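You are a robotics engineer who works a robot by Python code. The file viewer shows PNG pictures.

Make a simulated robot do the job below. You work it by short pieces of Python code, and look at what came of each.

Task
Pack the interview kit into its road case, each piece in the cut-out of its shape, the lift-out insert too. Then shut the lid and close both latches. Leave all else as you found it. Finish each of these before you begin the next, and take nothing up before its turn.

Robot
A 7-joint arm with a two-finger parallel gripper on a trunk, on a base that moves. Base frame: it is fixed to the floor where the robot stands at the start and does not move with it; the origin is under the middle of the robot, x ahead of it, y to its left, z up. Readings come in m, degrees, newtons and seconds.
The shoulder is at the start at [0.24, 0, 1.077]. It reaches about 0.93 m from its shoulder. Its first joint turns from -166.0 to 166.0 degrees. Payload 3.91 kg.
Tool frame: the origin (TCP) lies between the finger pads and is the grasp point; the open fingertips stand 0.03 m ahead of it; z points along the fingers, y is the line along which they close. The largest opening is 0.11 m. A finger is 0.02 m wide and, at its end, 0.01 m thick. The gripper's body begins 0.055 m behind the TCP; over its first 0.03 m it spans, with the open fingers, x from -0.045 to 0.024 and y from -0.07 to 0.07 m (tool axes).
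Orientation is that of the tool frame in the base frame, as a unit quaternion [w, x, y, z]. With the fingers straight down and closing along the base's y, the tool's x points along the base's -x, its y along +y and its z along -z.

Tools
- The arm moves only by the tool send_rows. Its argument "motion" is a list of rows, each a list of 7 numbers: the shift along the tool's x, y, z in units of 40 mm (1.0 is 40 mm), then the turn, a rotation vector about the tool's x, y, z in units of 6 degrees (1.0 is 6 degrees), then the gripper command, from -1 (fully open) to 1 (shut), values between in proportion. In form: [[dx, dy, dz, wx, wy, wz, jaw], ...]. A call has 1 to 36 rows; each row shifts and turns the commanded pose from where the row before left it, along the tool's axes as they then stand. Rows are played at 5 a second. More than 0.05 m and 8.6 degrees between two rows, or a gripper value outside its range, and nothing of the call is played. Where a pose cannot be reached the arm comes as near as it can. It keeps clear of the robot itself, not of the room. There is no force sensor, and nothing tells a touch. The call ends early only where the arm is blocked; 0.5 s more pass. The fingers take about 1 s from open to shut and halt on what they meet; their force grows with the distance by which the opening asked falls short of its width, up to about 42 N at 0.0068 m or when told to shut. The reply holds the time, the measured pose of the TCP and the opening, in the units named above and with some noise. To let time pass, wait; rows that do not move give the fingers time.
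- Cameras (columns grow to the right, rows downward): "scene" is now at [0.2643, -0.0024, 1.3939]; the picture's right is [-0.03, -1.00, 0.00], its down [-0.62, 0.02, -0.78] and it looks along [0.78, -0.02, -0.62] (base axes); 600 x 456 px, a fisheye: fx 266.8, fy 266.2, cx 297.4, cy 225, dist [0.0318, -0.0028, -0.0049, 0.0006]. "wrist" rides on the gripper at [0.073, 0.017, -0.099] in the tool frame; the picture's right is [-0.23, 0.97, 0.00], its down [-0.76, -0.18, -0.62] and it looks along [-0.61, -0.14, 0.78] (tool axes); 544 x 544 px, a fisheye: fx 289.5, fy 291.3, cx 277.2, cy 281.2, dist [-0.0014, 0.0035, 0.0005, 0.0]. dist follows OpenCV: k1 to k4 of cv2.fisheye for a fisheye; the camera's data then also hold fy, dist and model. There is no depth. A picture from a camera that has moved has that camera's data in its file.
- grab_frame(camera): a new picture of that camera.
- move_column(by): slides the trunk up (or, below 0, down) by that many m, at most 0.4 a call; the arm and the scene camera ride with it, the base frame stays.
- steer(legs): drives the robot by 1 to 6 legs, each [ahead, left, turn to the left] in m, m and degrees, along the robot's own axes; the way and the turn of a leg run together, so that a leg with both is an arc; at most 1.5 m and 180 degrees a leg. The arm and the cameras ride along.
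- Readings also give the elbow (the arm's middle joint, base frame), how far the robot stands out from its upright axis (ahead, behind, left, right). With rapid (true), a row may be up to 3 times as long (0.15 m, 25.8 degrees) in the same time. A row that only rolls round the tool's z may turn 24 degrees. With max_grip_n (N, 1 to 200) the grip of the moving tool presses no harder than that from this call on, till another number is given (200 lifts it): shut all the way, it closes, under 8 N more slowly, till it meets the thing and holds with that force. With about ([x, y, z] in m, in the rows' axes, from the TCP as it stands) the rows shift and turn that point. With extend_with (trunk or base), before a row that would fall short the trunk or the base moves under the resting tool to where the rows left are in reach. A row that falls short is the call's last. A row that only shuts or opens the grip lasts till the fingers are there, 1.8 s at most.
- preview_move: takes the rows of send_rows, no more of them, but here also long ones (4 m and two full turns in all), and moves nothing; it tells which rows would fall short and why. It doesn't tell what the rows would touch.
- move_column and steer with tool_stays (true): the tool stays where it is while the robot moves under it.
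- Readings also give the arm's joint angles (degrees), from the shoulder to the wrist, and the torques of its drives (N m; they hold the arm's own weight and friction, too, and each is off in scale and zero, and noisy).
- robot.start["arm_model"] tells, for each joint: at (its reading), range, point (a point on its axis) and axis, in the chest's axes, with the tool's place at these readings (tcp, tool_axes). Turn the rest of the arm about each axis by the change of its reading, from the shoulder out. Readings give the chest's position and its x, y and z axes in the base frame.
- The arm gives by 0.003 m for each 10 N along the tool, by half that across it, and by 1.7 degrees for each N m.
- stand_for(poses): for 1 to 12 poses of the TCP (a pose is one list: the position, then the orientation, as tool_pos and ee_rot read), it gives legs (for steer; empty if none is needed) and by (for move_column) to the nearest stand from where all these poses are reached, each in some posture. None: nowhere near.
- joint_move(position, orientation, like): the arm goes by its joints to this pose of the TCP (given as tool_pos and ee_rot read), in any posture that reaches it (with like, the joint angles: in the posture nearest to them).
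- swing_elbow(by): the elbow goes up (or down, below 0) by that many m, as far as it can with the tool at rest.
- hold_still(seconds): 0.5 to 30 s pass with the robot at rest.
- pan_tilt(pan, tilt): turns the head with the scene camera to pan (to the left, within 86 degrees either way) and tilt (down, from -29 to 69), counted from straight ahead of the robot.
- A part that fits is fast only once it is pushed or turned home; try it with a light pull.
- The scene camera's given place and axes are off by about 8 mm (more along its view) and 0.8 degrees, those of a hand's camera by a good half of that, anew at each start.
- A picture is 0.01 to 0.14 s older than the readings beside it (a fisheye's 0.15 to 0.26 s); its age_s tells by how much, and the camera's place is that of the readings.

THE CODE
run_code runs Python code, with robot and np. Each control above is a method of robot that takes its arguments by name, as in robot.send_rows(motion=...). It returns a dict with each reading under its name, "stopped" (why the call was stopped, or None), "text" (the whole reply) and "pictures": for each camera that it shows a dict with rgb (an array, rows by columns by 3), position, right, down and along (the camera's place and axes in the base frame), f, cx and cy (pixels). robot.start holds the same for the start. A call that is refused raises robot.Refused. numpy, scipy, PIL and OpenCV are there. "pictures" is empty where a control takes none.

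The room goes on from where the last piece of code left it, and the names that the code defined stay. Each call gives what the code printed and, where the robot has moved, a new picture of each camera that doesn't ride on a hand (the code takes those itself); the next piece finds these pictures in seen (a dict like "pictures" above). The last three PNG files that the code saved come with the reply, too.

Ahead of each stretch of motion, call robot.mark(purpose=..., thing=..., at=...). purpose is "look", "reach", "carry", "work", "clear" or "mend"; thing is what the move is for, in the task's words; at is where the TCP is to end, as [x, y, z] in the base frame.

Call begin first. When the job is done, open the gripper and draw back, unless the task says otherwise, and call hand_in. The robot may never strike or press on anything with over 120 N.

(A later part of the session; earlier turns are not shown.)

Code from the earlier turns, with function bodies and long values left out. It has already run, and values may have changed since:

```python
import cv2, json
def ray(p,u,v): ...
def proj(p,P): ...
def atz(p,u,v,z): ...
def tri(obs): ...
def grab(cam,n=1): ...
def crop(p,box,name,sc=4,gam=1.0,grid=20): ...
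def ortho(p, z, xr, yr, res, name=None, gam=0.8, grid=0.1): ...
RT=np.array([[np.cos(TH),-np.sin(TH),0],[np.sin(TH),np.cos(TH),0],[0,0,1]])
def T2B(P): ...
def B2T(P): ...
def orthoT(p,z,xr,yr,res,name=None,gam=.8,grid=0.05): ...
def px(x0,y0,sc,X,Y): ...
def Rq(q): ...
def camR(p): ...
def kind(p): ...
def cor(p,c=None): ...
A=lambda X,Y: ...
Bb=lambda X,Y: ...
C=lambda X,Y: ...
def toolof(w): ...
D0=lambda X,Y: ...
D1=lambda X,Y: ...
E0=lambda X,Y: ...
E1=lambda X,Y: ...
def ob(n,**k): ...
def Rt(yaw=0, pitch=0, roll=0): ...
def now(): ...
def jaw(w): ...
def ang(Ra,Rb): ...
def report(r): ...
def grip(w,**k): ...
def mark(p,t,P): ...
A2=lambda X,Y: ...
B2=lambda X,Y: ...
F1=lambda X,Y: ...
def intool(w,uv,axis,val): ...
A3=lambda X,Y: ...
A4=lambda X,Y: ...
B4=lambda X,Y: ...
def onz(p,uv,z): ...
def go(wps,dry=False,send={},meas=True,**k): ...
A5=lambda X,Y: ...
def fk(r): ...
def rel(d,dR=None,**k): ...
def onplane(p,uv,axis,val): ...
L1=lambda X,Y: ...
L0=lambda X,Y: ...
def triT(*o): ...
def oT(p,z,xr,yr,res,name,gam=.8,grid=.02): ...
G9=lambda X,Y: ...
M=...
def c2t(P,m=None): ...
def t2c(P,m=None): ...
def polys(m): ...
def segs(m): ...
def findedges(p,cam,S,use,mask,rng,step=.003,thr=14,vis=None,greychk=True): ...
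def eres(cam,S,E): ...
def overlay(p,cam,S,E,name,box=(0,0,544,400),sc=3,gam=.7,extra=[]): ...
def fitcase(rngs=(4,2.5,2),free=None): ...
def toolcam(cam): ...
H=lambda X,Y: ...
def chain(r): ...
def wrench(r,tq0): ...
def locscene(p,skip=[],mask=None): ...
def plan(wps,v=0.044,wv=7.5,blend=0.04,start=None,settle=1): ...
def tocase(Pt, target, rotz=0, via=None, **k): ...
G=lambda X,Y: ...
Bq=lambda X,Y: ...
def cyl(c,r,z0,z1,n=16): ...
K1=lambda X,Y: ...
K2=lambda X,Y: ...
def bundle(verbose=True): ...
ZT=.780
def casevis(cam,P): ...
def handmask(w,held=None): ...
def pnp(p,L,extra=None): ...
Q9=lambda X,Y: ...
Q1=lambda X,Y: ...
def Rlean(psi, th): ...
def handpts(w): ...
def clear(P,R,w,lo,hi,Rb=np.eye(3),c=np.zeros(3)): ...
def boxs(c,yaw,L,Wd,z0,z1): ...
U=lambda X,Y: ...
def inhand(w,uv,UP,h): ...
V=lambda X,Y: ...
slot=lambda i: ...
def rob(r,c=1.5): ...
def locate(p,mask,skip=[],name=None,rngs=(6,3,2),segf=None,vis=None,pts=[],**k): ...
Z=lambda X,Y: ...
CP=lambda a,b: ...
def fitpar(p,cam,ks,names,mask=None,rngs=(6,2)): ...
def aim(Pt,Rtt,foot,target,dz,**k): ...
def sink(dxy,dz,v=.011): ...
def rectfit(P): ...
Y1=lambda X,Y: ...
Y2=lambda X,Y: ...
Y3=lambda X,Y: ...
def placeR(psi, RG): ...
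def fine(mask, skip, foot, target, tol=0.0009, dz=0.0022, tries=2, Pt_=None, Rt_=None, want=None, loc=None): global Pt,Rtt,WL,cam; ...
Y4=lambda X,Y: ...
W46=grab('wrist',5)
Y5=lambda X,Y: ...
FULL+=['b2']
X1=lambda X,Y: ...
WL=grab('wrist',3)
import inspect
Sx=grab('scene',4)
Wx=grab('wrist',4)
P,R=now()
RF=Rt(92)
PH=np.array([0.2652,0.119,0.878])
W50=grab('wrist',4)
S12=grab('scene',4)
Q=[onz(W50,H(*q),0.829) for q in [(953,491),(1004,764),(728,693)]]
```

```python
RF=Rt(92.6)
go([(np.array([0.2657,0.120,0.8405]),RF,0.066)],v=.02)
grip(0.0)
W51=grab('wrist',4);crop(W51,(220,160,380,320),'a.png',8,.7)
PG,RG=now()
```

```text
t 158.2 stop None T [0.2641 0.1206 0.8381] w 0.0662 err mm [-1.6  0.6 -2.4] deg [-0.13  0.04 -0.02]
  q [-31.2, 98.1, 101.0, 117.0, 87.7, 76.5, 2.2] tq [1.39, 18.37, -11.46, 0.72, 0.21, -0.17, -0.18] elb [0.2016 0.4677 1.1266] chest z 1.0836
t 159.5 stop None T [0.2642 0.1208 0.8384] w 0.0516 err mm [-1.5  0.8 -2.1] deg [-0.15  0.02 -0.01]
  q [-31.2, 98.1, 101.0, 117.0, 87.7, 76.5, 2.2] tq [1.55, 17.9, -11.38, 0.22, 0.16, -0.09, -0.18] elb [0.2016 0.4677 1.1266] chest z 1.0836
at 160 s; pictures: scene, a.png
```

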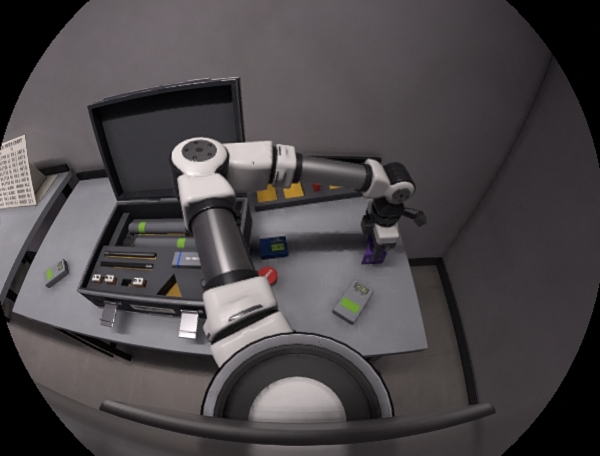

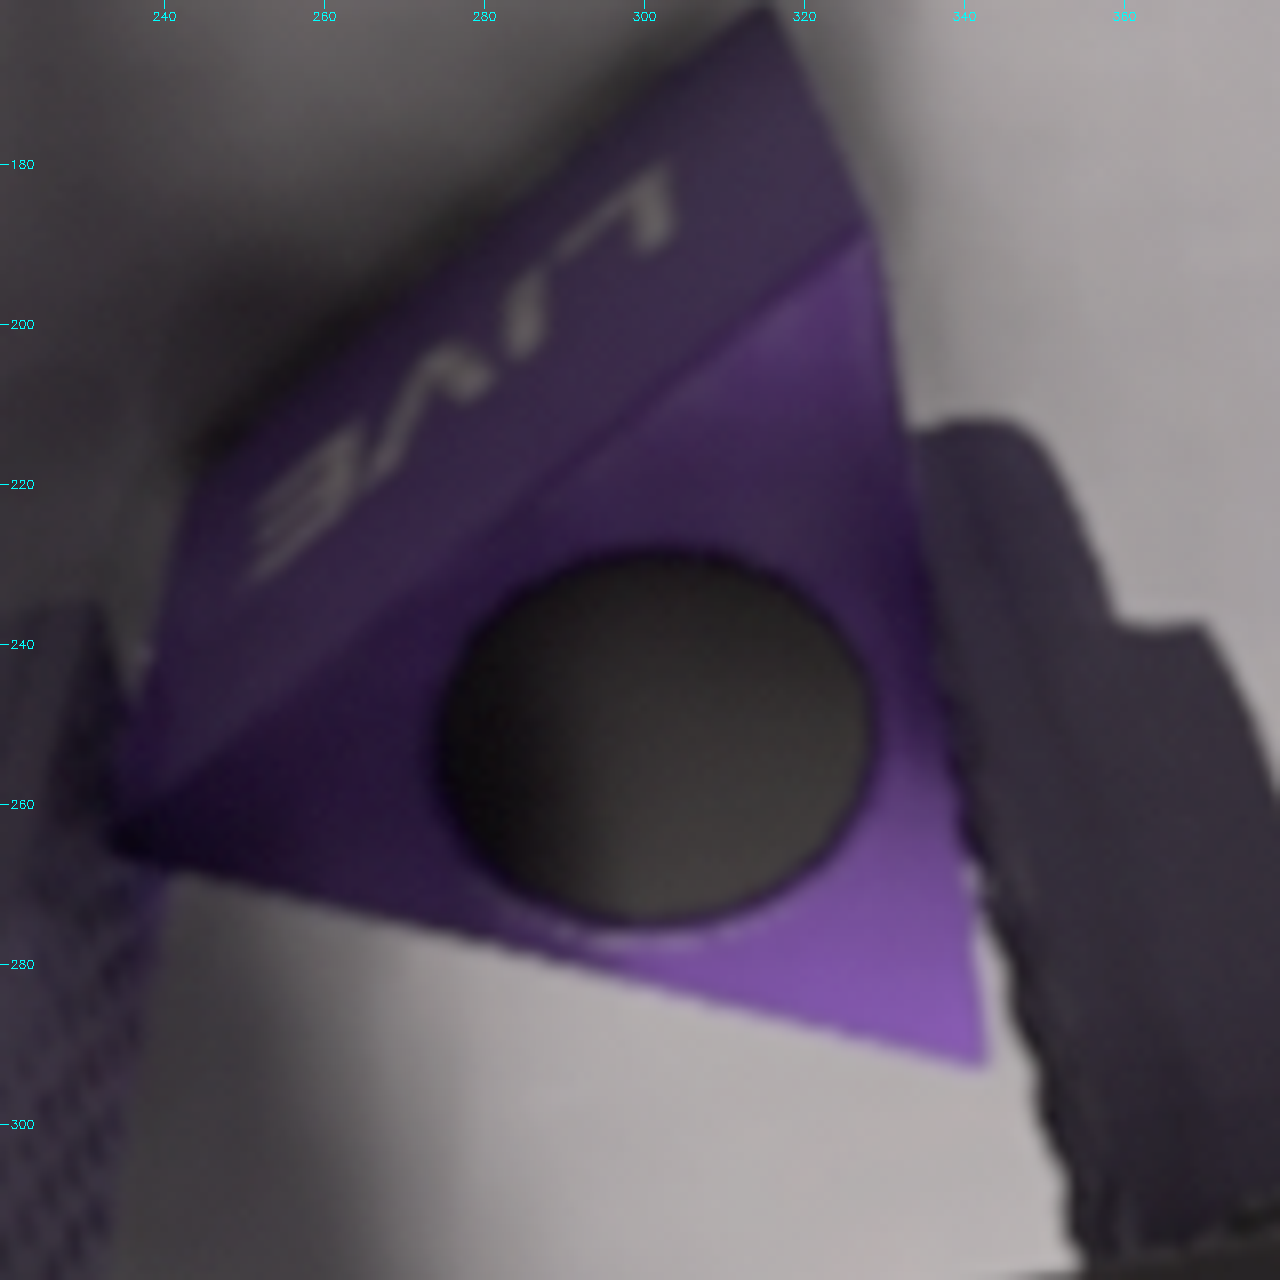

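```python
zt=PG[2]-0.8296
Q=np.array([intool(W51,V(*q),2,zt) for q in [(874,222),(990,1070),(100,848)]]);print(Q,Q.mean(0),[np.linalg.norm(Q[i]-Q[i-1]) for i in range(3)])
print('bottom',intool(W51,V(768,2),2,PG[2]-ZT))
FOOT=np.array([*Q.mean(0)[:2],PG[2]-ZT]);print(FOOT)
e=Q[1]-Q[0];dy=np.degrees(np.arctan2(-e[1],-e[0]));print('base dir in tool',dy)
TRC=np.array([(M['tA']+2*M['t0'])/3,M['tB'],M['ZF']]);print(c2t(TRC))
RP=placeR(90+M['yaw'],RG)
tgt=c2t(TRC)-RP@FOOT+[0,0,.008];print(tgt)
mark('carry','mic flag',tgt-[0,0,.033])
go([(np.array([PG[0],PG[1]+.005,0.90]),RG,0),(np.array([.22,.30,0.985]),RP,0),(np.array([tgt[0],tgt[1]-.01,0.975]),RP,0),(tgt,RP,0)],blend=.05)
W52=grab('wrist',4)
FLH=(-.033,.033,-.028,.028,zt,FOOT[2])
mk=handmask(.052,FLH)
Pt,Rtt,cam=locate(W52,mk,FULL,'a.png',box=(0,0,544,380),sc=3)
print('err',c2t(TRC)-(Pt+Rtt@FOOT))
crop(W52,(220,160,380,320),'b.png',8,.7)
```

```text
[[ 0.0319  0.0258  0.0088]
 [-0.0285  0.0257  0.0088]
 [ 0.0024 -0.0267  0.0088]] [0.0019 0.0083 0.0088] [np.float64(0.06020307987687984), np.float64(0.060375099146842144), np.float64(0.060803512502907206)]
bottom [0.0308 0.0256 0.0584]
[0.0019 0.0083 0.0584]
base dir in tool 0.10782449303993517
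[0.1226 0.6043 0.8655]
[0.1309 0.6065 0.9319]
t 163.0 stop None T [0.1298 0.6041 0.9343] w 0.0516 err mm [-1.1 -2.3  2.5] deg [0.28 0.12 0.31]
  q [-112.3, 93.9, 81.4, 125.7, 81.9, 94.7, 75.0] tq [1.35, 16.71, -11.13, -0.23, 0.17, -0.18, -0.18] elb [-0.2235  0.6609  1.1071] chest z 1.0744
locate n 22 mad 0.12 jit [-0.4  1.3 -1.2 -0.3 -0.4 -0.4] tool(case) [0.1301 0.6047 0.9361] rot [90.31  0.11  0.14]
err [ 0.0007  0.0019 -0.0122]
at 163 s; pictures: scene, a.png, b.png
```

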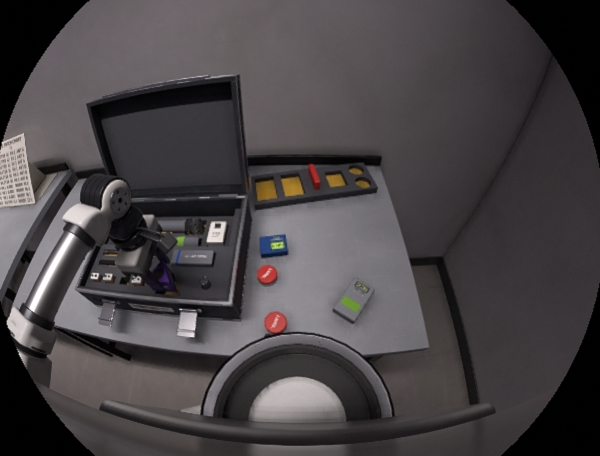

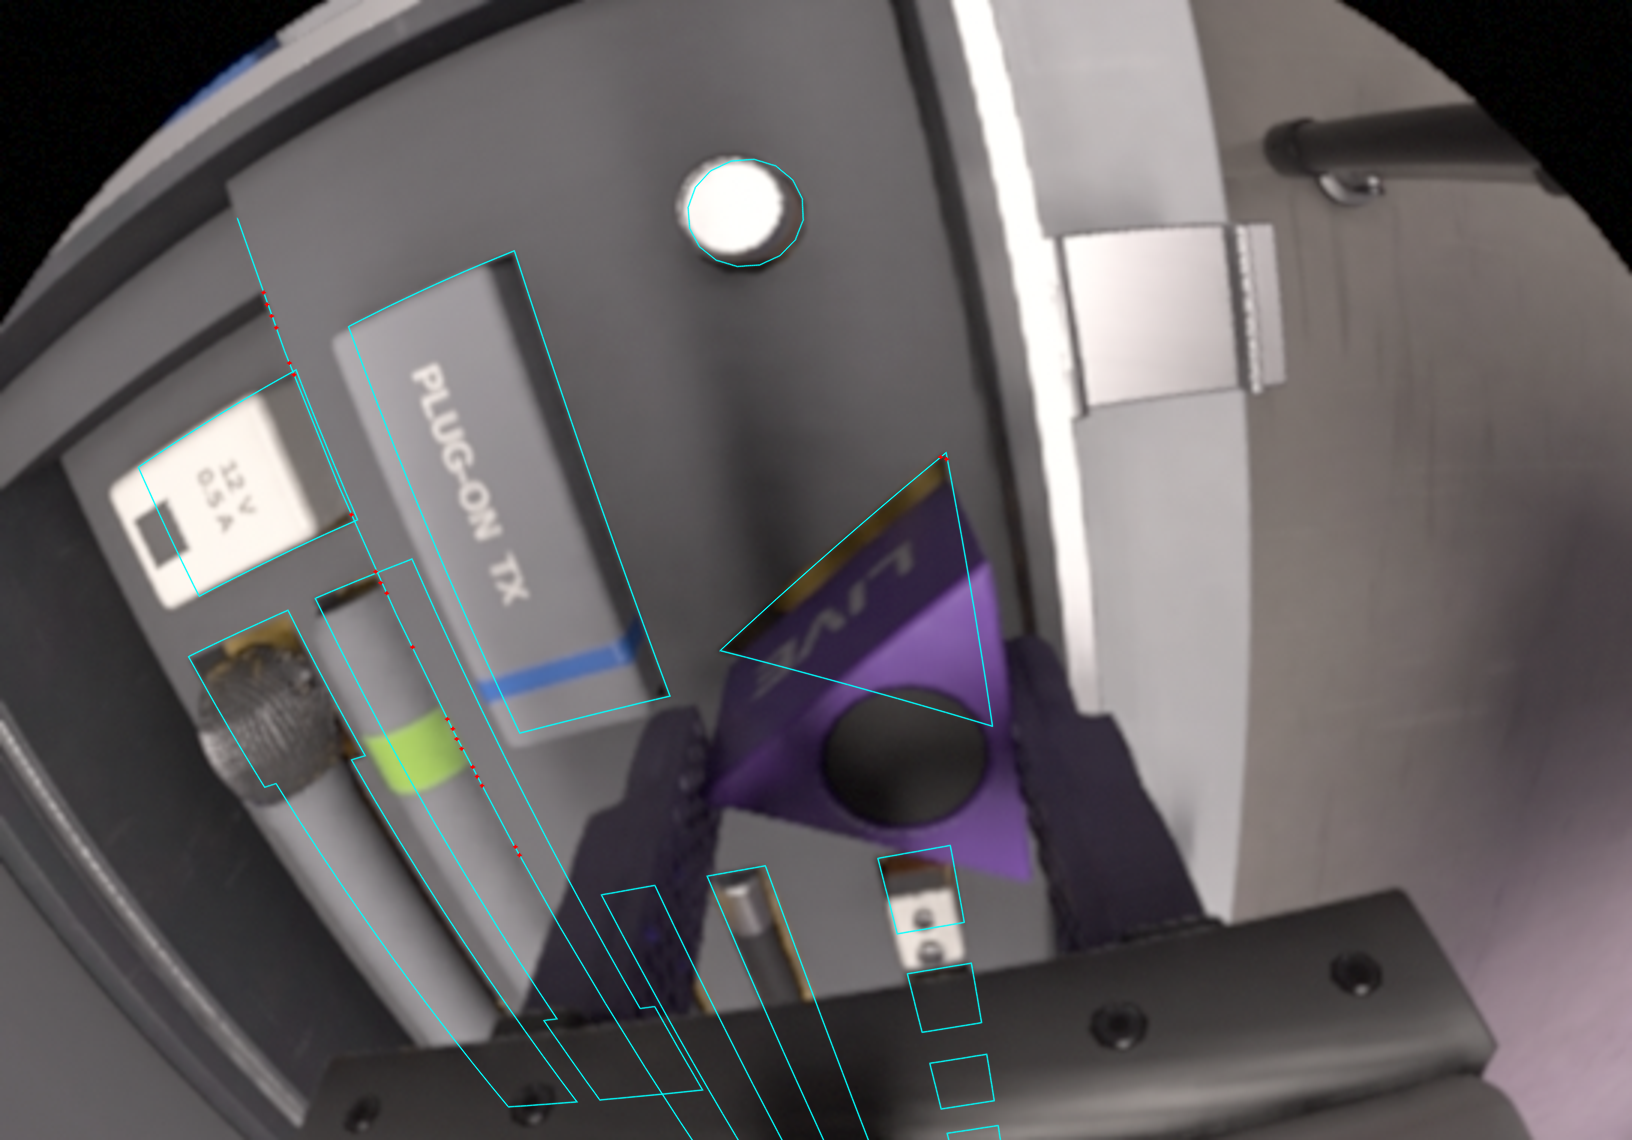

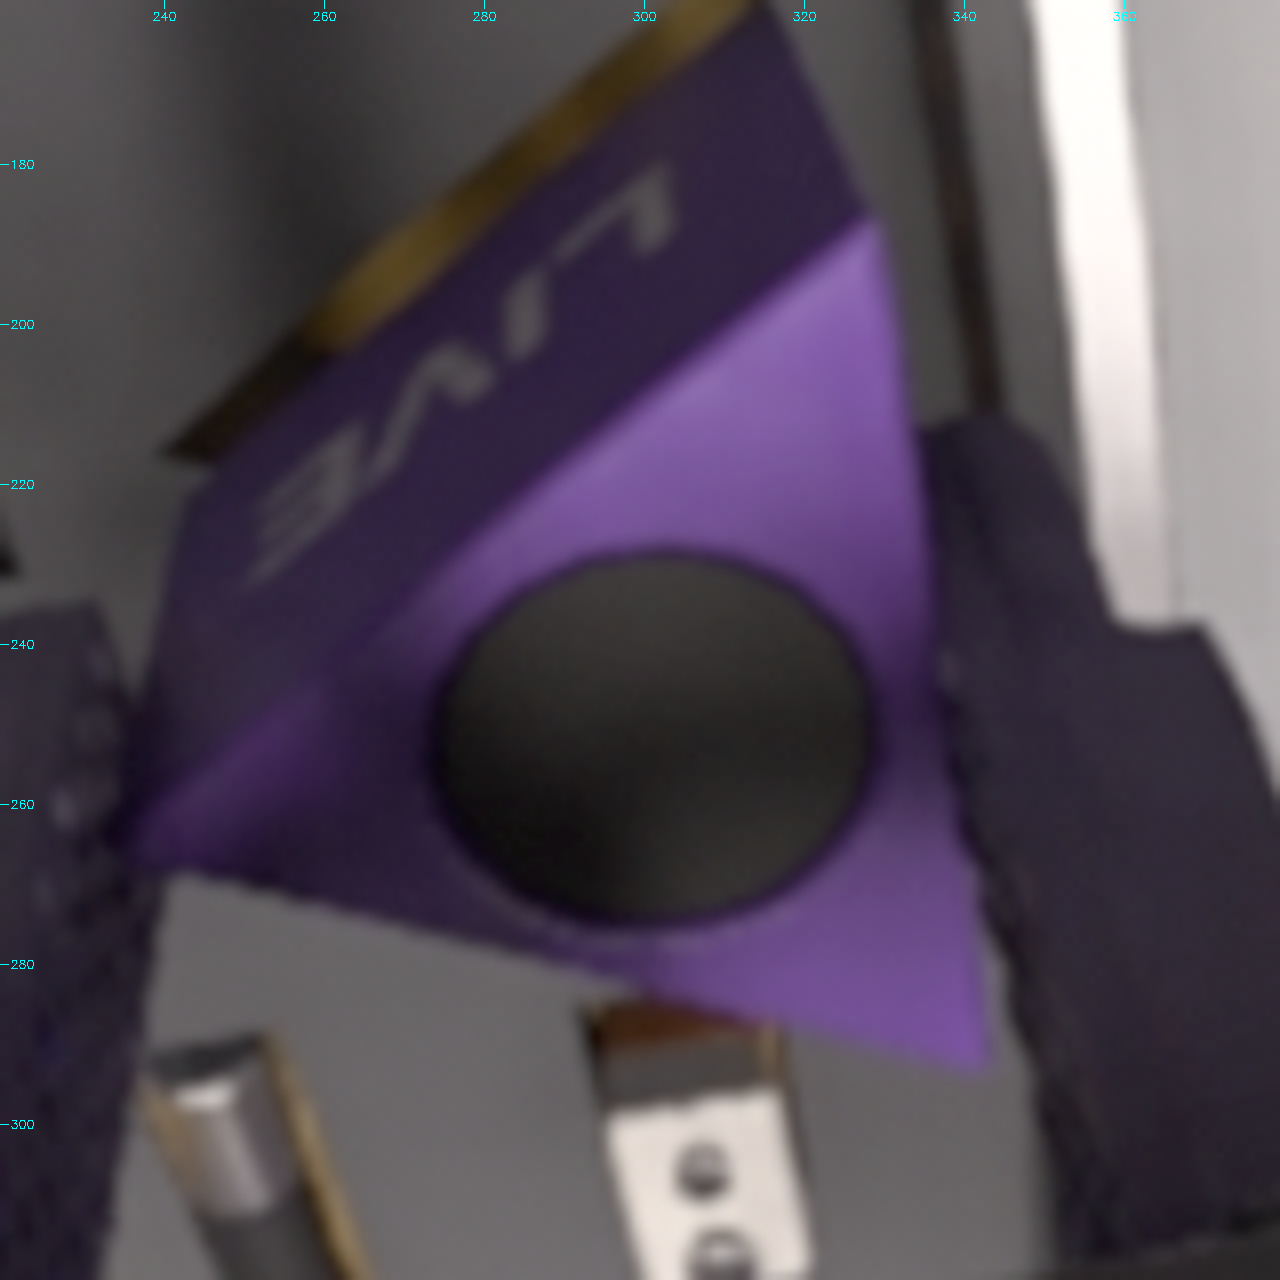

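```python
mk=handmask(.052)
cv2.fillPoly(mk,[np.array([V(768,-20),V(890,215),V(1010,1090),V(80,870),V(170,480)]).round().astype(np.int32)],1)
FOOT=np.array([0.0013,0.0082,FOOT[2]])
Pt,Rtt,cam=locate(W52,mk,FULL)
print('err',c2t(TRC)-(Pt+Rtt@FOOT))
err=fine(mk,FULL,FOOT,TRC,tol=.0011,want=RP)
crop(WL,(220,120,380,280),'b.png',8,.7)
S,N=segs(M);overlay(WL,cam,S,[],'a.png',box=(0,0,544,380),sc=3)
```

```text
locate n 26 mad 0.10 jit [-0.3  1.3 -1.5 -0.3 -0.4 -0.4] tool(case) [0.1299 0.6046 0.9363] rot [90.31  0.11  0.14]
err [ 0.0007  0.0014 -0.0125]
move mm [  0.7   1.7 -10.2] deg [-0.29 -0.09 -0.31]
t 163.8 stop None T [0.1311 0.6076 0.9255] w 0.0516 err mm [0.6 1.8 1.4] deg [-0.31  0.11 -0.19]
  q [-112.2, 93.1, 82.7, 125.4, 82.9, 94.1, 76.0] tq [1.9, 15.9, -10.61, -0.63, 0.2, -0.18, -0.13] elb [-0.2272  0.6602  1.0988] chest z 1.0744
locate n 25 mad 0.07 jit [-0.3 -1.3 -0.   0.1 -0.3  0.5] tool(case) [0.1309 0.607  0.9247] rot [89.78  0.17 -0.47]
left mm [-0.2 -0.4 -0.9]
at 164 s; pictures: scene, b.png, a.png
```

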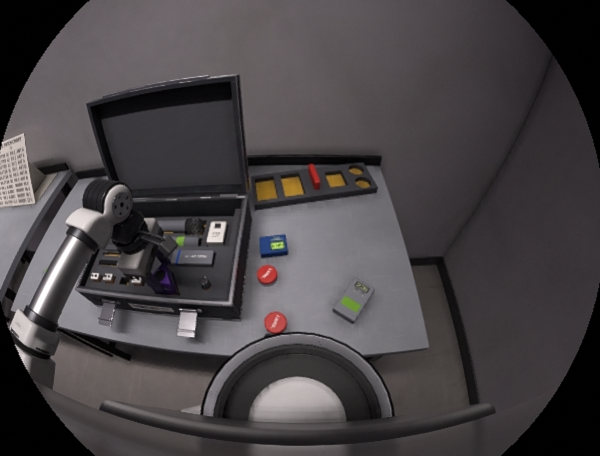

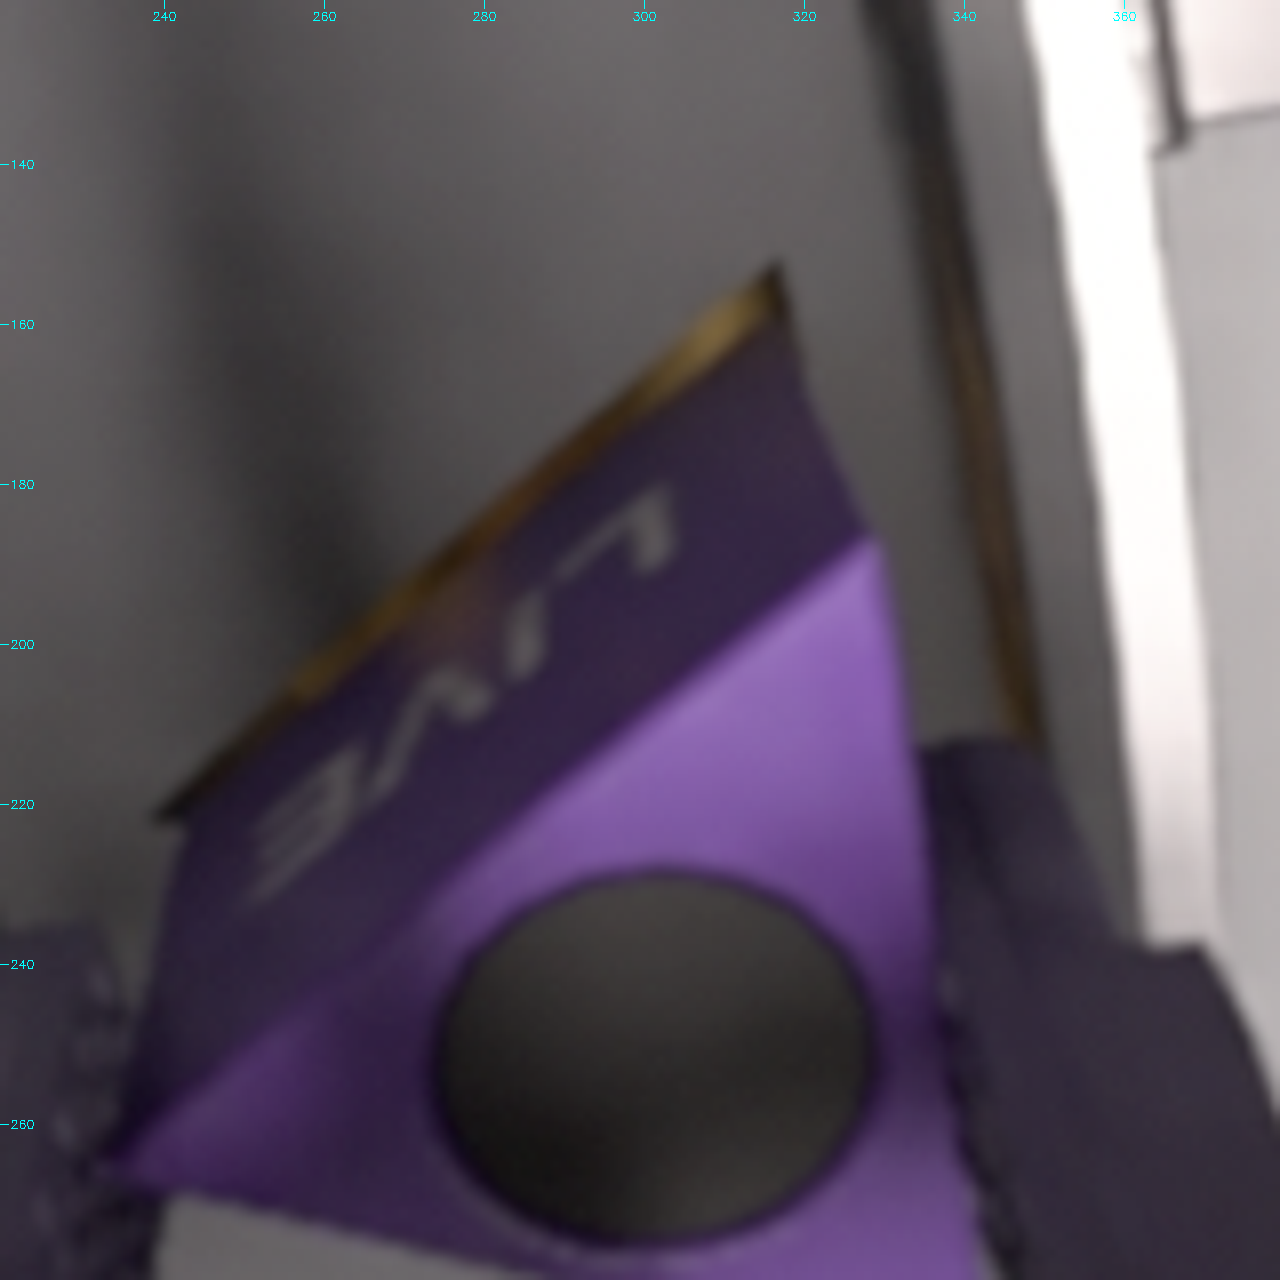

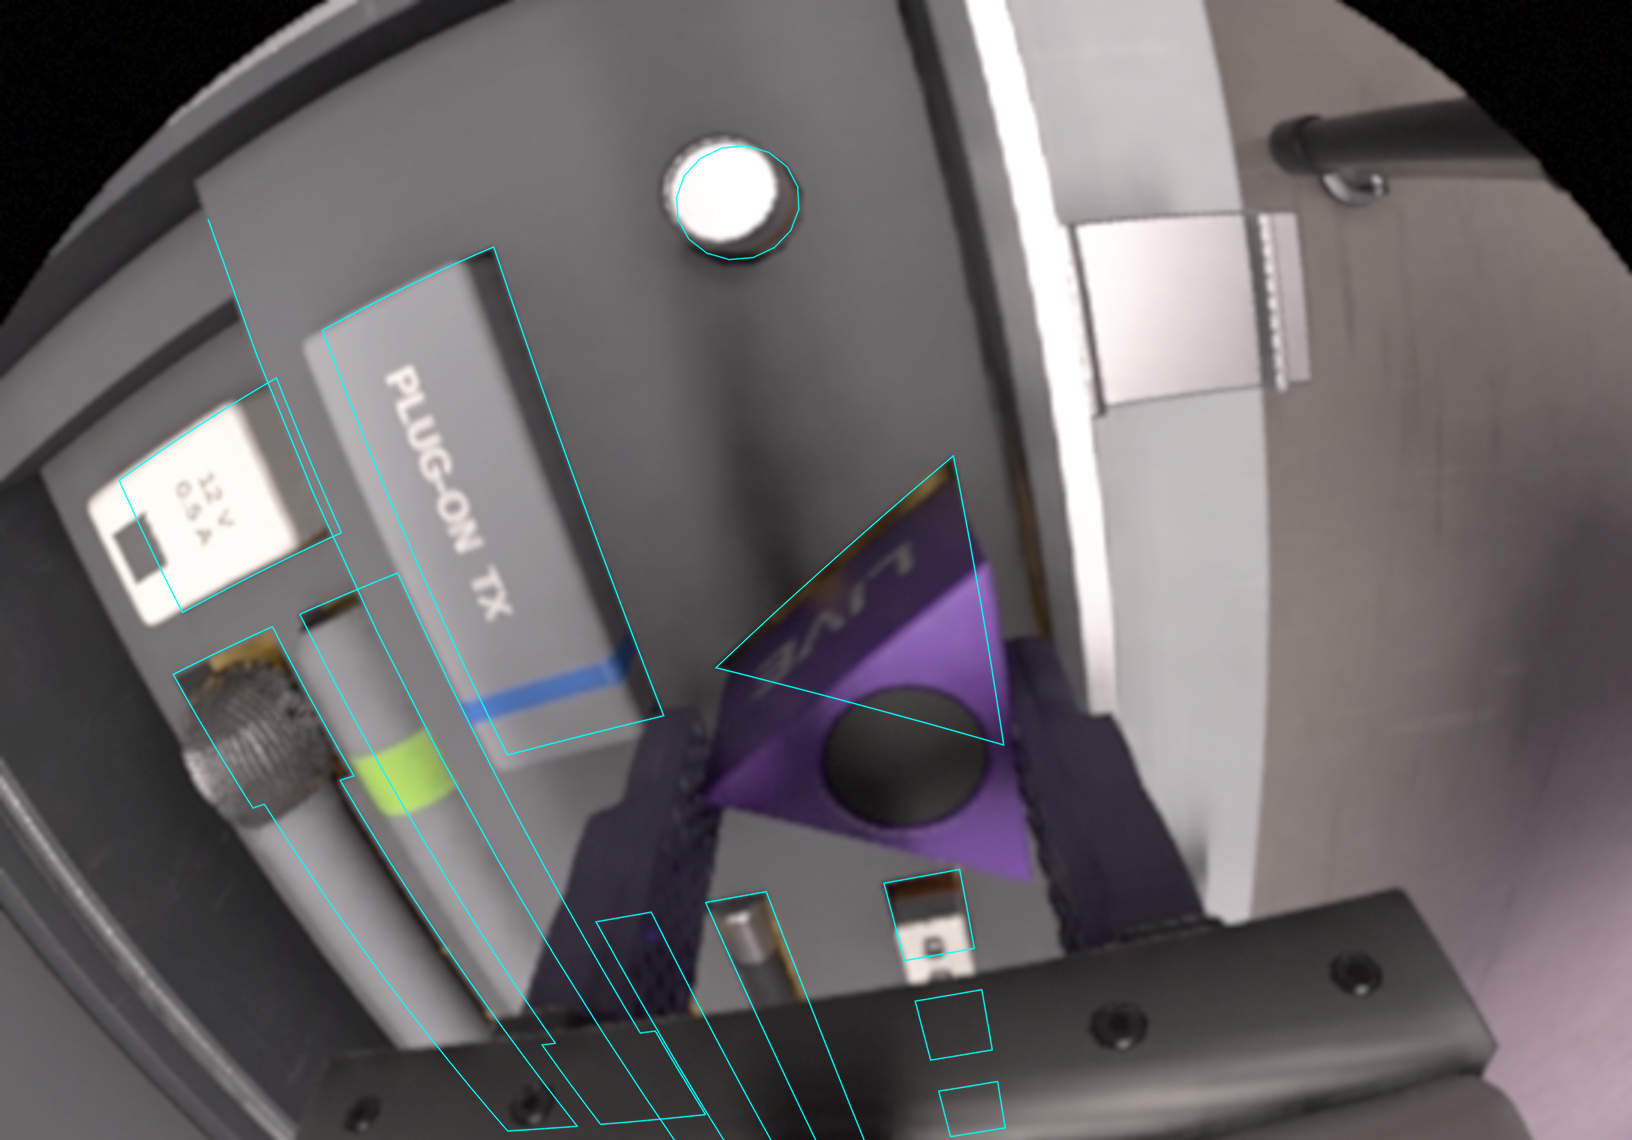

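```python
sink([-.0002,-.0004],.0255)
W53=grab('wrist',4);crop(W53,(220,120,380,300),'b.png',7,.7)
Pt,Rtt,cam=locate(W53,mk,FULL);print('foot',t2c(Pt+Rtt@FOOT)-TRC)
```

```text
t 164.9 stop None T [0.1288 0.6066 0.8992] w 0.0516 err mm [-2.1 -0.6 -0.7] deg [ 0.04 -0.04 -0.11]
  q [-112.5, 91.4, 86.0, 126.1, 86.1, 92.3, 75.9] tq [1.26, 16.12, -11.26, 0.65, 0.1, -0.1, -0.16] elb [-0.2299  0.6601  1.0872] chest z 1.0744
locate n 19 mad 0.09 jit [-0.7  0.5 -0.4 -0.2 -0.4 -0.1] tool(case) [0.1293 0.6071 0.8999] rot [89.69  0.11 -0.41]
foot [-0.0013  0.0006 -0.024 ]
at 165 s; pictures: scene, b.png
```

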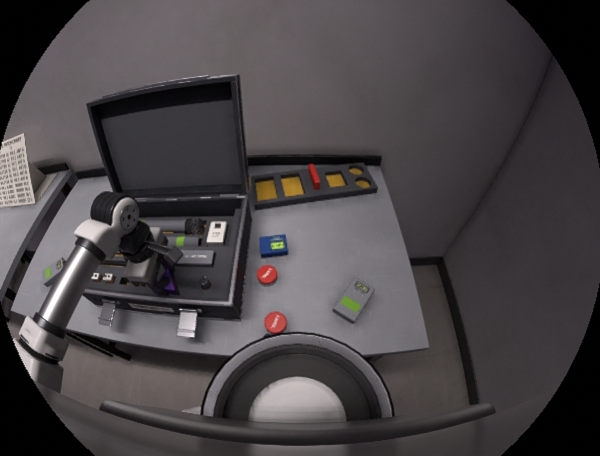

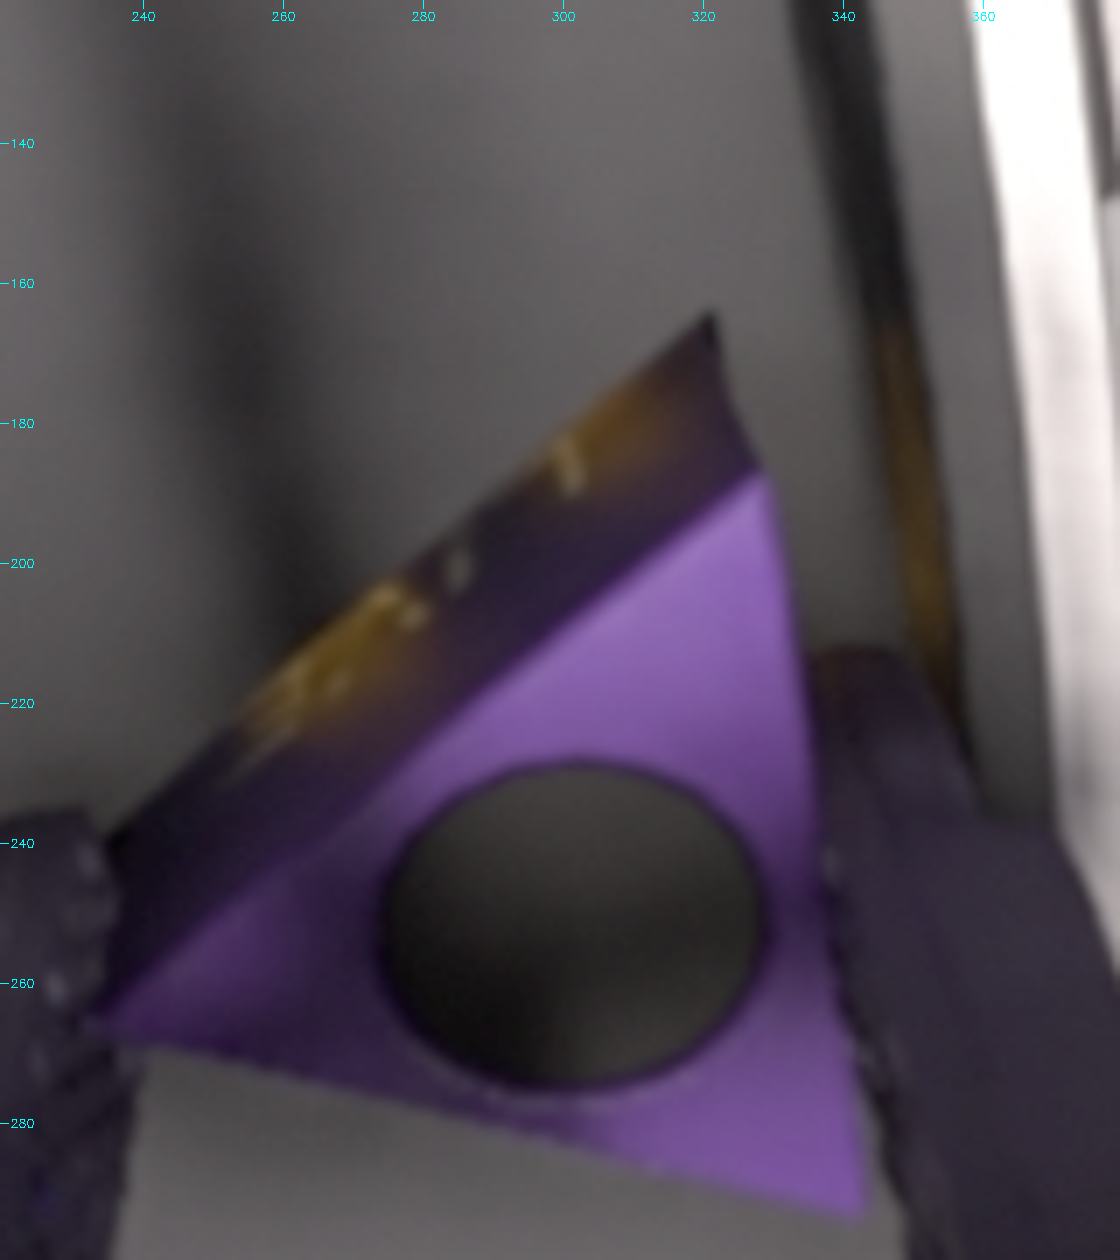

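```python
S13=grab('scene',8);crop(S13,(230,145,390,225),'a.png',11,.65,grid=10)
crop(W46,(0,70,220,370),'b.png',5,.65)
crop(W50,(0,180,170,410),'c.png',6,.65)
```

```text
at 165 s; pictures: a.png, b.png, c.png
```

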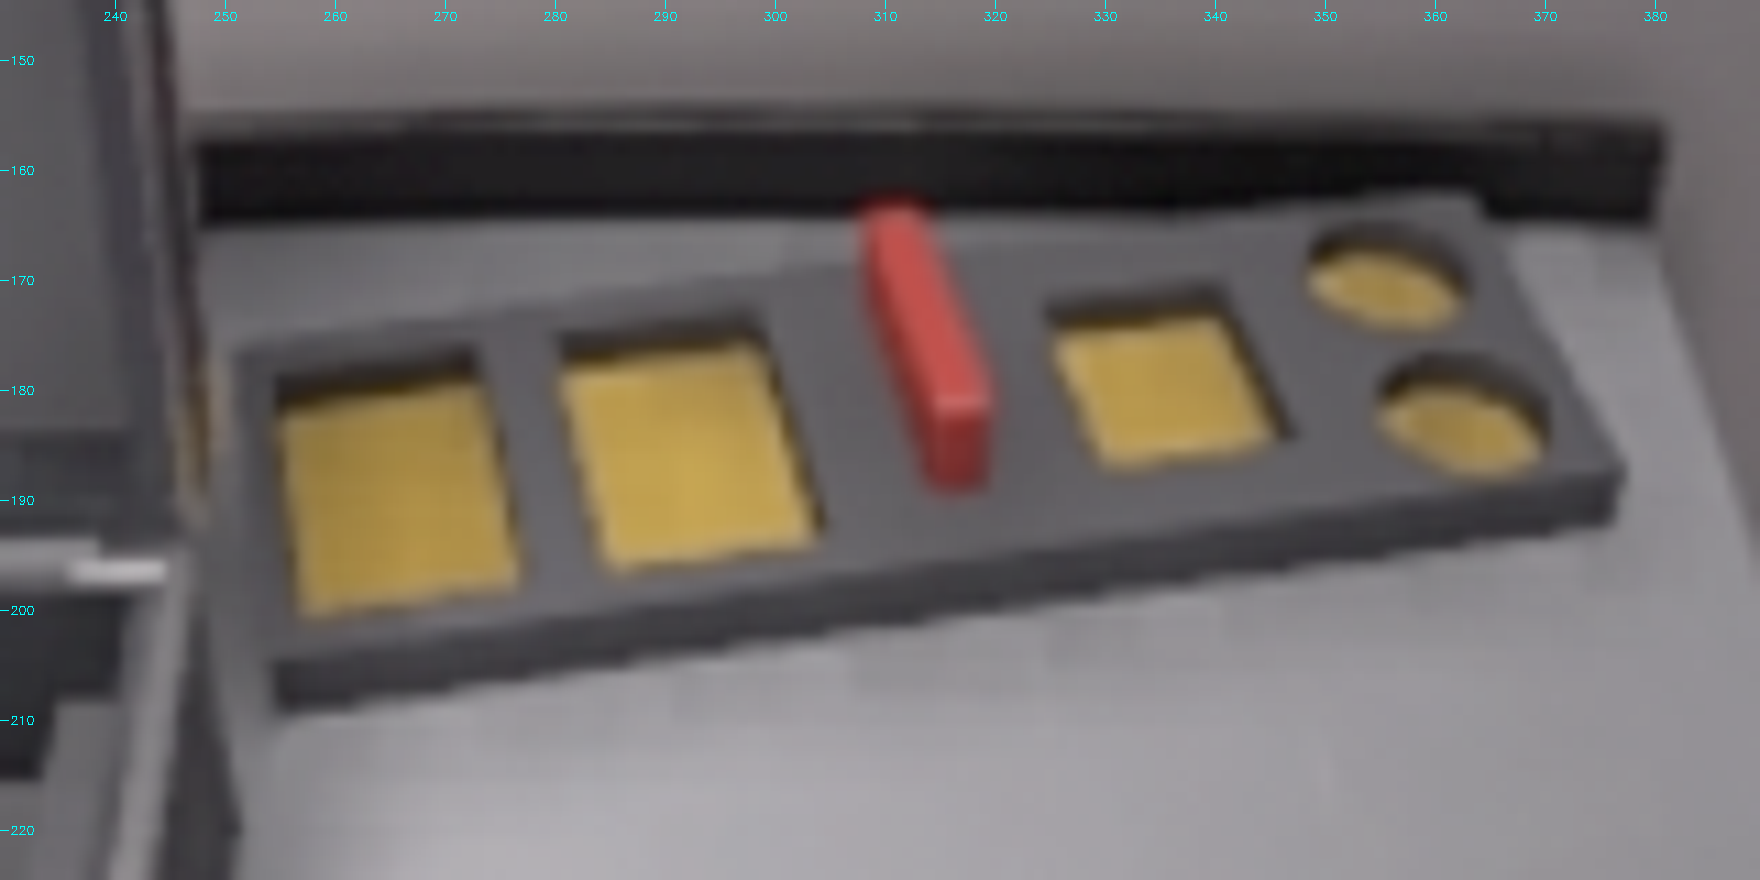

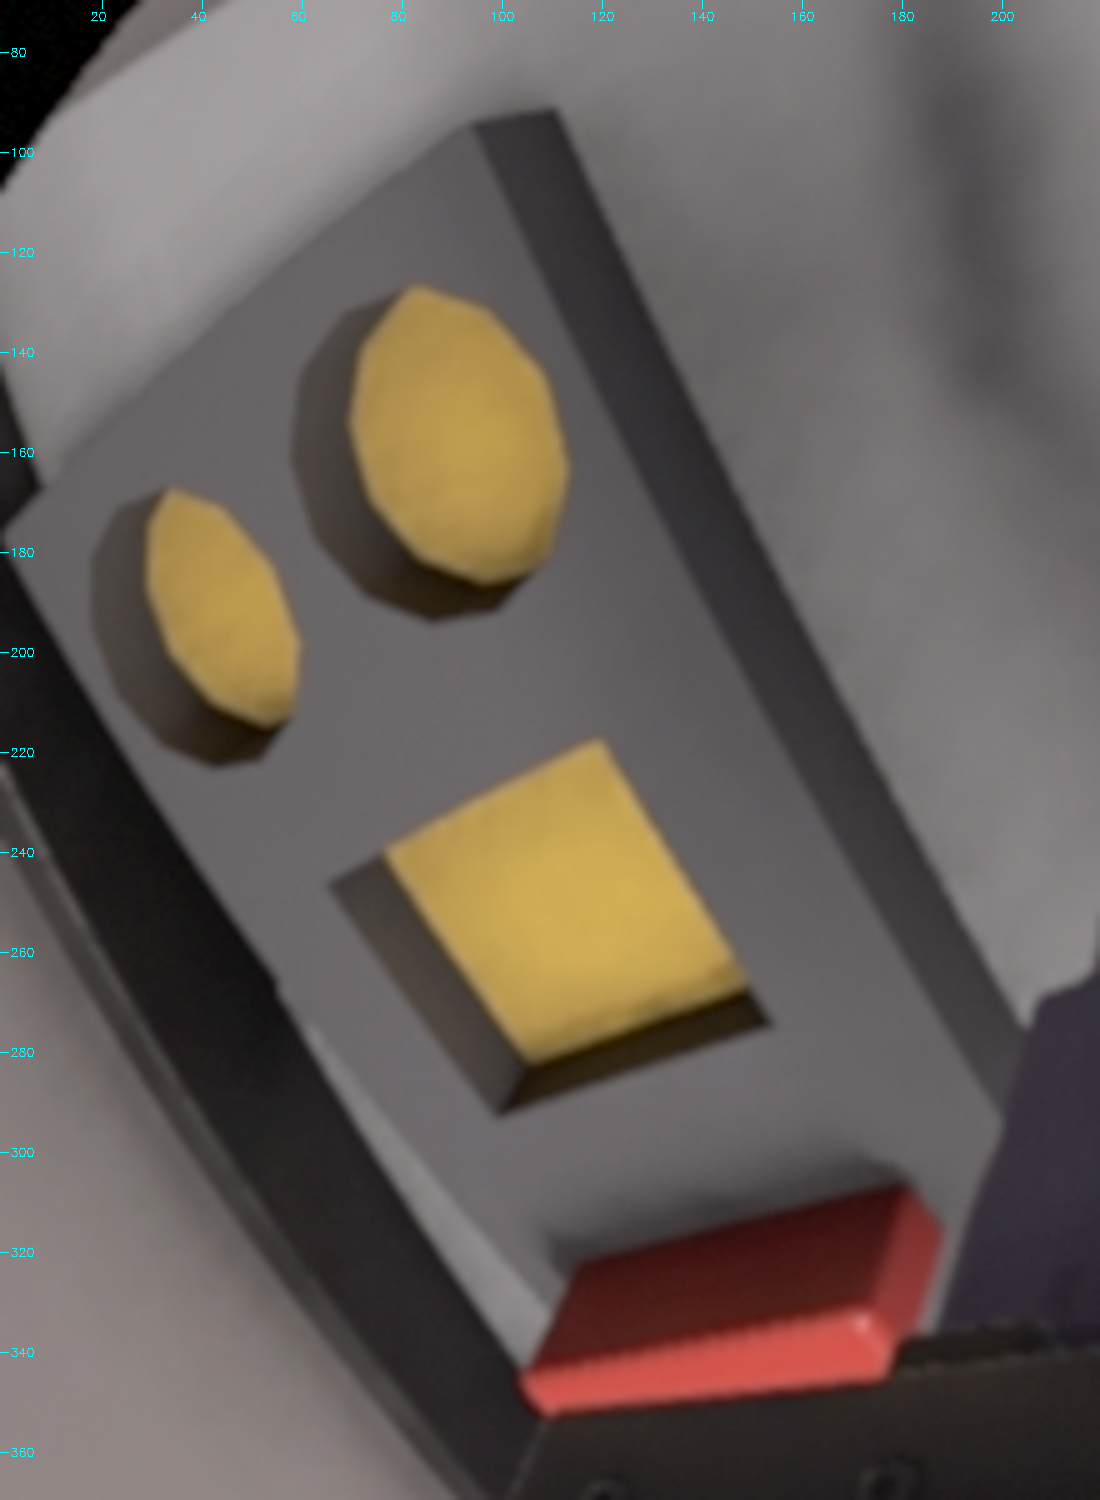

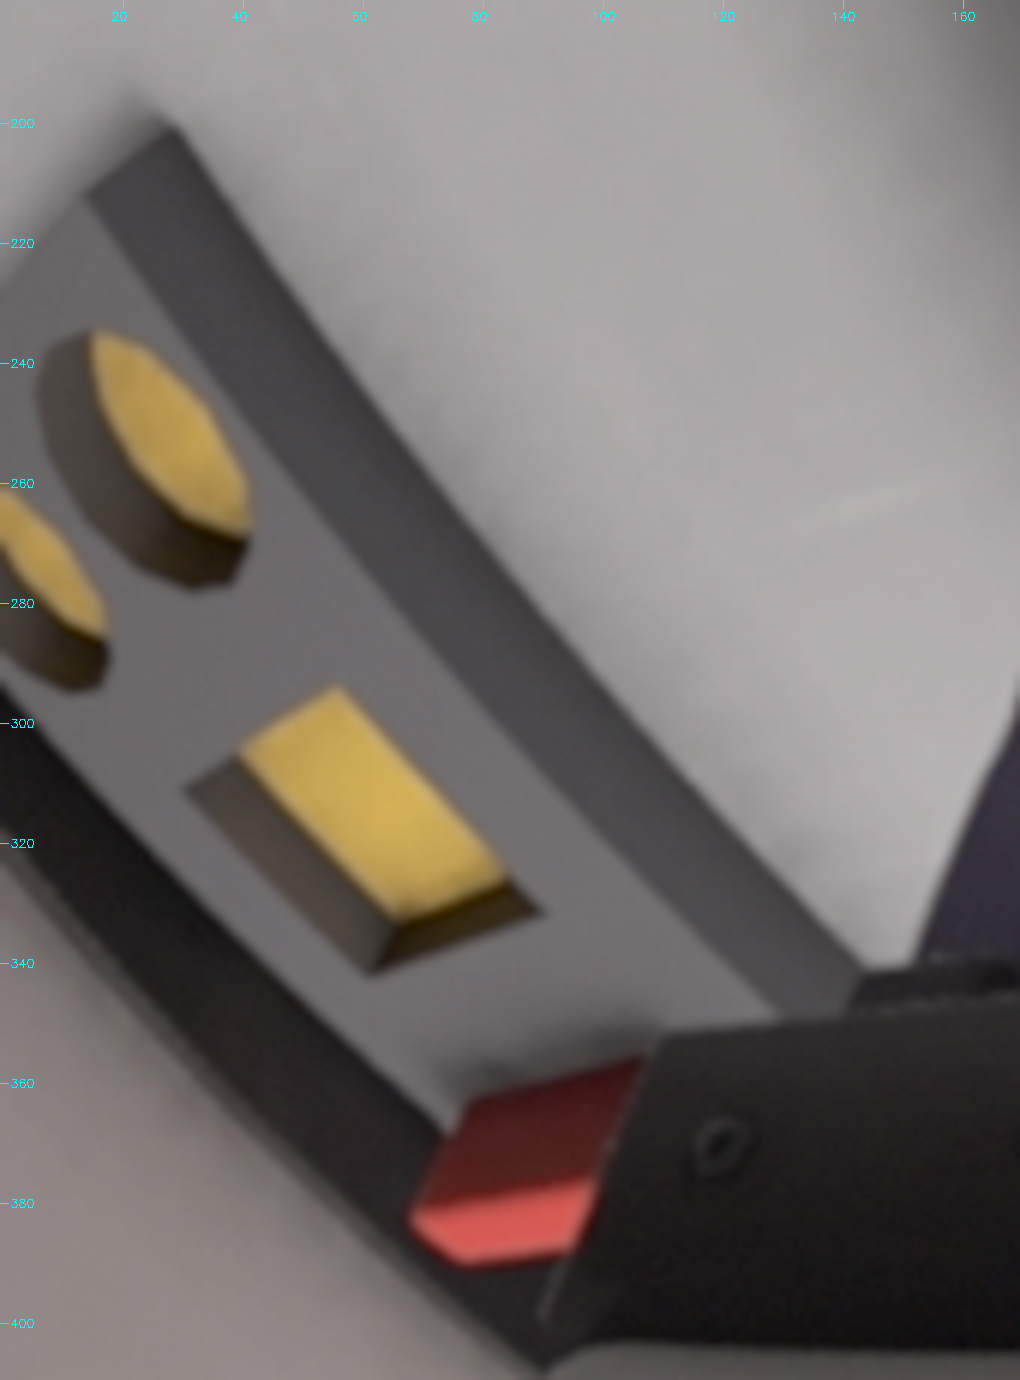

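```python
a=lambda X,Y:px(230,145,11,X,Y);b=lambda X,Y:px(0,70,5,X,Y);c=lambda X,Y:px(0,180,6,X,Y)
def T3(n,*o):
    X,r=triT(*o);print(n,X,r);return X
T3('FR top',(S13,a(1627,466)),(W46,b(470,122)),(W50,c(85,195)))
T3('FR bot',(S13,a(1615,523)),(W46,b(555,108)),(W50,c(175,125)))
T3('BR top',(S13,a(1478,192)),(W46,b(2,535)))
T3('rx FR',(W46,b(601,738)),(W50,c(338,685)),(S13,a(1298,438)))
T3('rx BR',(W46,b(326,885)),(W50,c(180,788)),(S13,a(1222,283)))
T3('rx BL',(W46,b(498,1118)),(W50,c(370,978)),(S13,a(1043,302)))
T3('rx FL',(W46,b(776,1027)),(W50,c(548,914)),(S13,a(1100,468)))
T3('rx BL bottom',(W46,b(530,1064)),(W50,c(402,922)))
T3('handle top BR',(W46,b(520,1378)),(W50,c(410,1215)),(S13,a(920,205)))
T3('handle top FR',(W46,b(868,1315)),(S13,a(990,398)))
T3('handle bot FR',(W46,b(908,1185)),(S13,a(985,488)))
for n,q in dict(FL=(270,660),BL=(232,355)).items():print(n,onz(S13,a(*q),0.803))
print('FL bot',onz(S13,a(275,715),ZT))
for q in [(275,378),(478,345),(525,590),(300,618),(558,335),(762,305),(828,540),(605,573)]:print(onz(S13,a(*q),0.803))
```

```text
FR top [0.5009 0.0572 0.807 ] [[0.2, 0.4], [-1.4, 0.5], [0.1, 0.7]]
FR bot [0.4995 0.0569 0.785 ] [[0.1, 0.4], [-1.1, -0.4], [-0.0, 1.0]]
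BR top [0.6228 0.0822 0.8129] [[-0.0, 0.2], [-0.7, 0.4]]
rx FR [0.5132 0.1538 0.8053] [[-1.7, 0.9], [0.9, 0.2], [0.3, 0.2]]
rx BR [0.5855 0.1683 0.8055] [[-0.5, 0.2], [0.8, -0.2], [0.1, -0.2]]
rx BL [0.5727 0.2249 0.8066] [[-0.6, 0.5], [0.2, -0.1], [0.1, 0.1]]
rx FL [0.5026 0.2129 0.8046] [[-1.0, 0.7], [1.3, -0.5], [0.2, -0.2]]
rx BL bottom [0.5698 0.2227 0.7925] [[0.1, 0.2], [-0.1, -0.1]]
handle top BR [0.5739 0.2634 0.8412] [[-1.5, 1.1], [0.2, 0.0], [0.0, 0.6]]
handle top FR [0.487  0.2476 0.8419] [[-1.6, 1.7], [0.2, 0.7]]
handle bot FR [0.4871 0.2475 0.8093] [[-0.7, 0.7], [0.1, 0.3]]
FL [0.4298 0.4442 0.803 ]
BL [0.5569 0.47   0.803 ]
FL bot [0.4304 0.4459 0.78  ]
[0.5459 0.4555 0.803 ]
[0.5591 0.3953 0.803 ]
[0.4552 0.3759 0.803 ]
[0.4455 0.4375 0.803 ]
[0.5632 0.3714 0.803 ]
[0.5764 0.3101 0.803 ]
[0.4739 0.2921 0.803 ]
[0.4615 0.354  0.803 ]
at 165 s; pictures: none, as the robot has not moved
```

```python
print(onz(S13,a(205,490),ZT),onz(S13,a(205,370),ZT+.044))
Pw,Rw=toolof(W53);cw=cor(W53)
CT=dict(position=Rw.T@(cw['position']-Pw),right=Rw.T@cw['right'],down=Rw.T@cw['down'],along=Rw.T@cw['along'])
def camat(P,R):
    c=dict(cw);Pb=T2B(np.array(P));Rb=RT@R
    c['position']=Pb+Rb@CT['position']
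    for k in('right','down','along'):c[k]=Rb@CT[k]
    return c
for P,y in [((0.53,.262,.88),10.5),((0.53,.262,.93),10.5),((0.52,.28,.97),10.5),((0.50,.30,.97),25),((0.48,.31,.98),35),((0.5,.3,1.0),40),((0.45,.33,1.0),45)]:
    c=camat(P,Rt(y));print(P,y,B2T(c['position']),proj(c,T2B(np.array([[.51,.49,.8],[.47,.51,.8],[.55,.6,.78],[.43,.444,.803]]))).round().tolist())
for uv in [(440,262),(470,400)]:print(onz(S13,uv,0))
```

```text
[0.5219 0.477  0.78  ] [0.5262 0.4714 0.824 ]
(0.53, 0.262, 0.88) 10.5 [0.4508 0.2626 0.9871] [[538.0, 192.0], [561.0, 154.0], [570.0, 226.0], [525.0, 92.0]]
(0.53, 0.262, 0.93) 10.5 [0.4508 0.2626 1.0371] [[506.0, 172.0], [527.0, 138.0], [545.0, 206.0], [487.0, 85.0]]
(0.52, 0.28, 0.97) 10.5 [0.4408 0.2806 1.0771] [[471.0, 166.0], [491.0, 134.0], [517.0, 199.0], [448.0, 87.0]]
(0.5, 0.3, 0.97) 25 [0.4231 0.2807 1.0771] [[440.0, 218.0], [466.0, 193.0], [477.0, 255.0], [436.0, 142.0]]
(0.48, 0.31, 0.98) 35 [0.4077 0.2777 1.0871] [[408.0, 246.0], [436.0, 226.0], [440.0, 285.0], [415.0, 175.0]]
(0.5, 0.3, 1.0) 40 [0.4307 0.2615 1.1071] [[408.0, 238.0], [437.0, 221.0], [434.0, 280.0], [421.0, 171.0]]
(0.45, 0.33, 1.0) 45 [0.3844 0.2856 1.1071] [[360.0, 263.0], [390.0, 248.0], [390.0, 303.0], [375.0, 199.0]]
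[ 0.6793 -0.6025  0.    ]
[-0.1935 -0.5849  0.    ]
at 165 s; pictures: none, as the robot has not moved
```

```python
P,R=now()
mark('clear','mic flag',P+[0,0,.06])
grip(0.060);FULL.append('tri')
RI=Rt(10.5);PH=np.array([0.528,0.264,0.93])
mark('reach','lift-out insert',[0.53,0.262,0.84])
wps=[(P+[0,0,.03],R,0.060),(P+[.01,-.02,.07],R,0.05),(np.array([0.30,0.32,0.975]),Rt(45),0.04),(np.array([0.46,0.27,0.96]),Rt(18),0.04),(PH,RI,0.04)]
go(wps,dry=True)
go(wps,blend=.05)
W54=grab('wrist',6);crop(W54,(0,0,544,544),'a.png',3,.7)
crop(W54,(400,60,544,300),'b.png',6,.6)
S14=grab('scene',4);crop(S14,(70,150,310,350),'c.png',6,.8)
```

```text
t 165.7 stop None T [0.1322 0.6061 0.8984] w 0.059 err mm [ 1.3 -1.1 -1.6] deg [ 0.03 -0.31 -0.08]
  q [-112.4, 91.4, 86.0, 126.0, 86.2, 92.1, 75.8] tq [0.25, 16.21, -9.94, 1.11, -0.29, 1.61, -0.1] elb [-0.2279  0.6622  1.0859] chest z 1.0744
18 every row is in reach
t 169.7 stop None T [0.5276 0.2656 0.9288] w 0.0399 err mm [-0.4  1.6 -1.2] deg [0.27 0.21 0.41]
  q [-26.4, 95.7, 89.6, 60.5, 85.3, 93.4, 134.5] tq [1.75, 26.54, -10.47, 0.43, 0.22, -0.16, -0.21] elb [0.2124 0.4423 1.1117] chest z 1.0744
at 170 s; pictures: scene, a.png, b.png, c.png
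```

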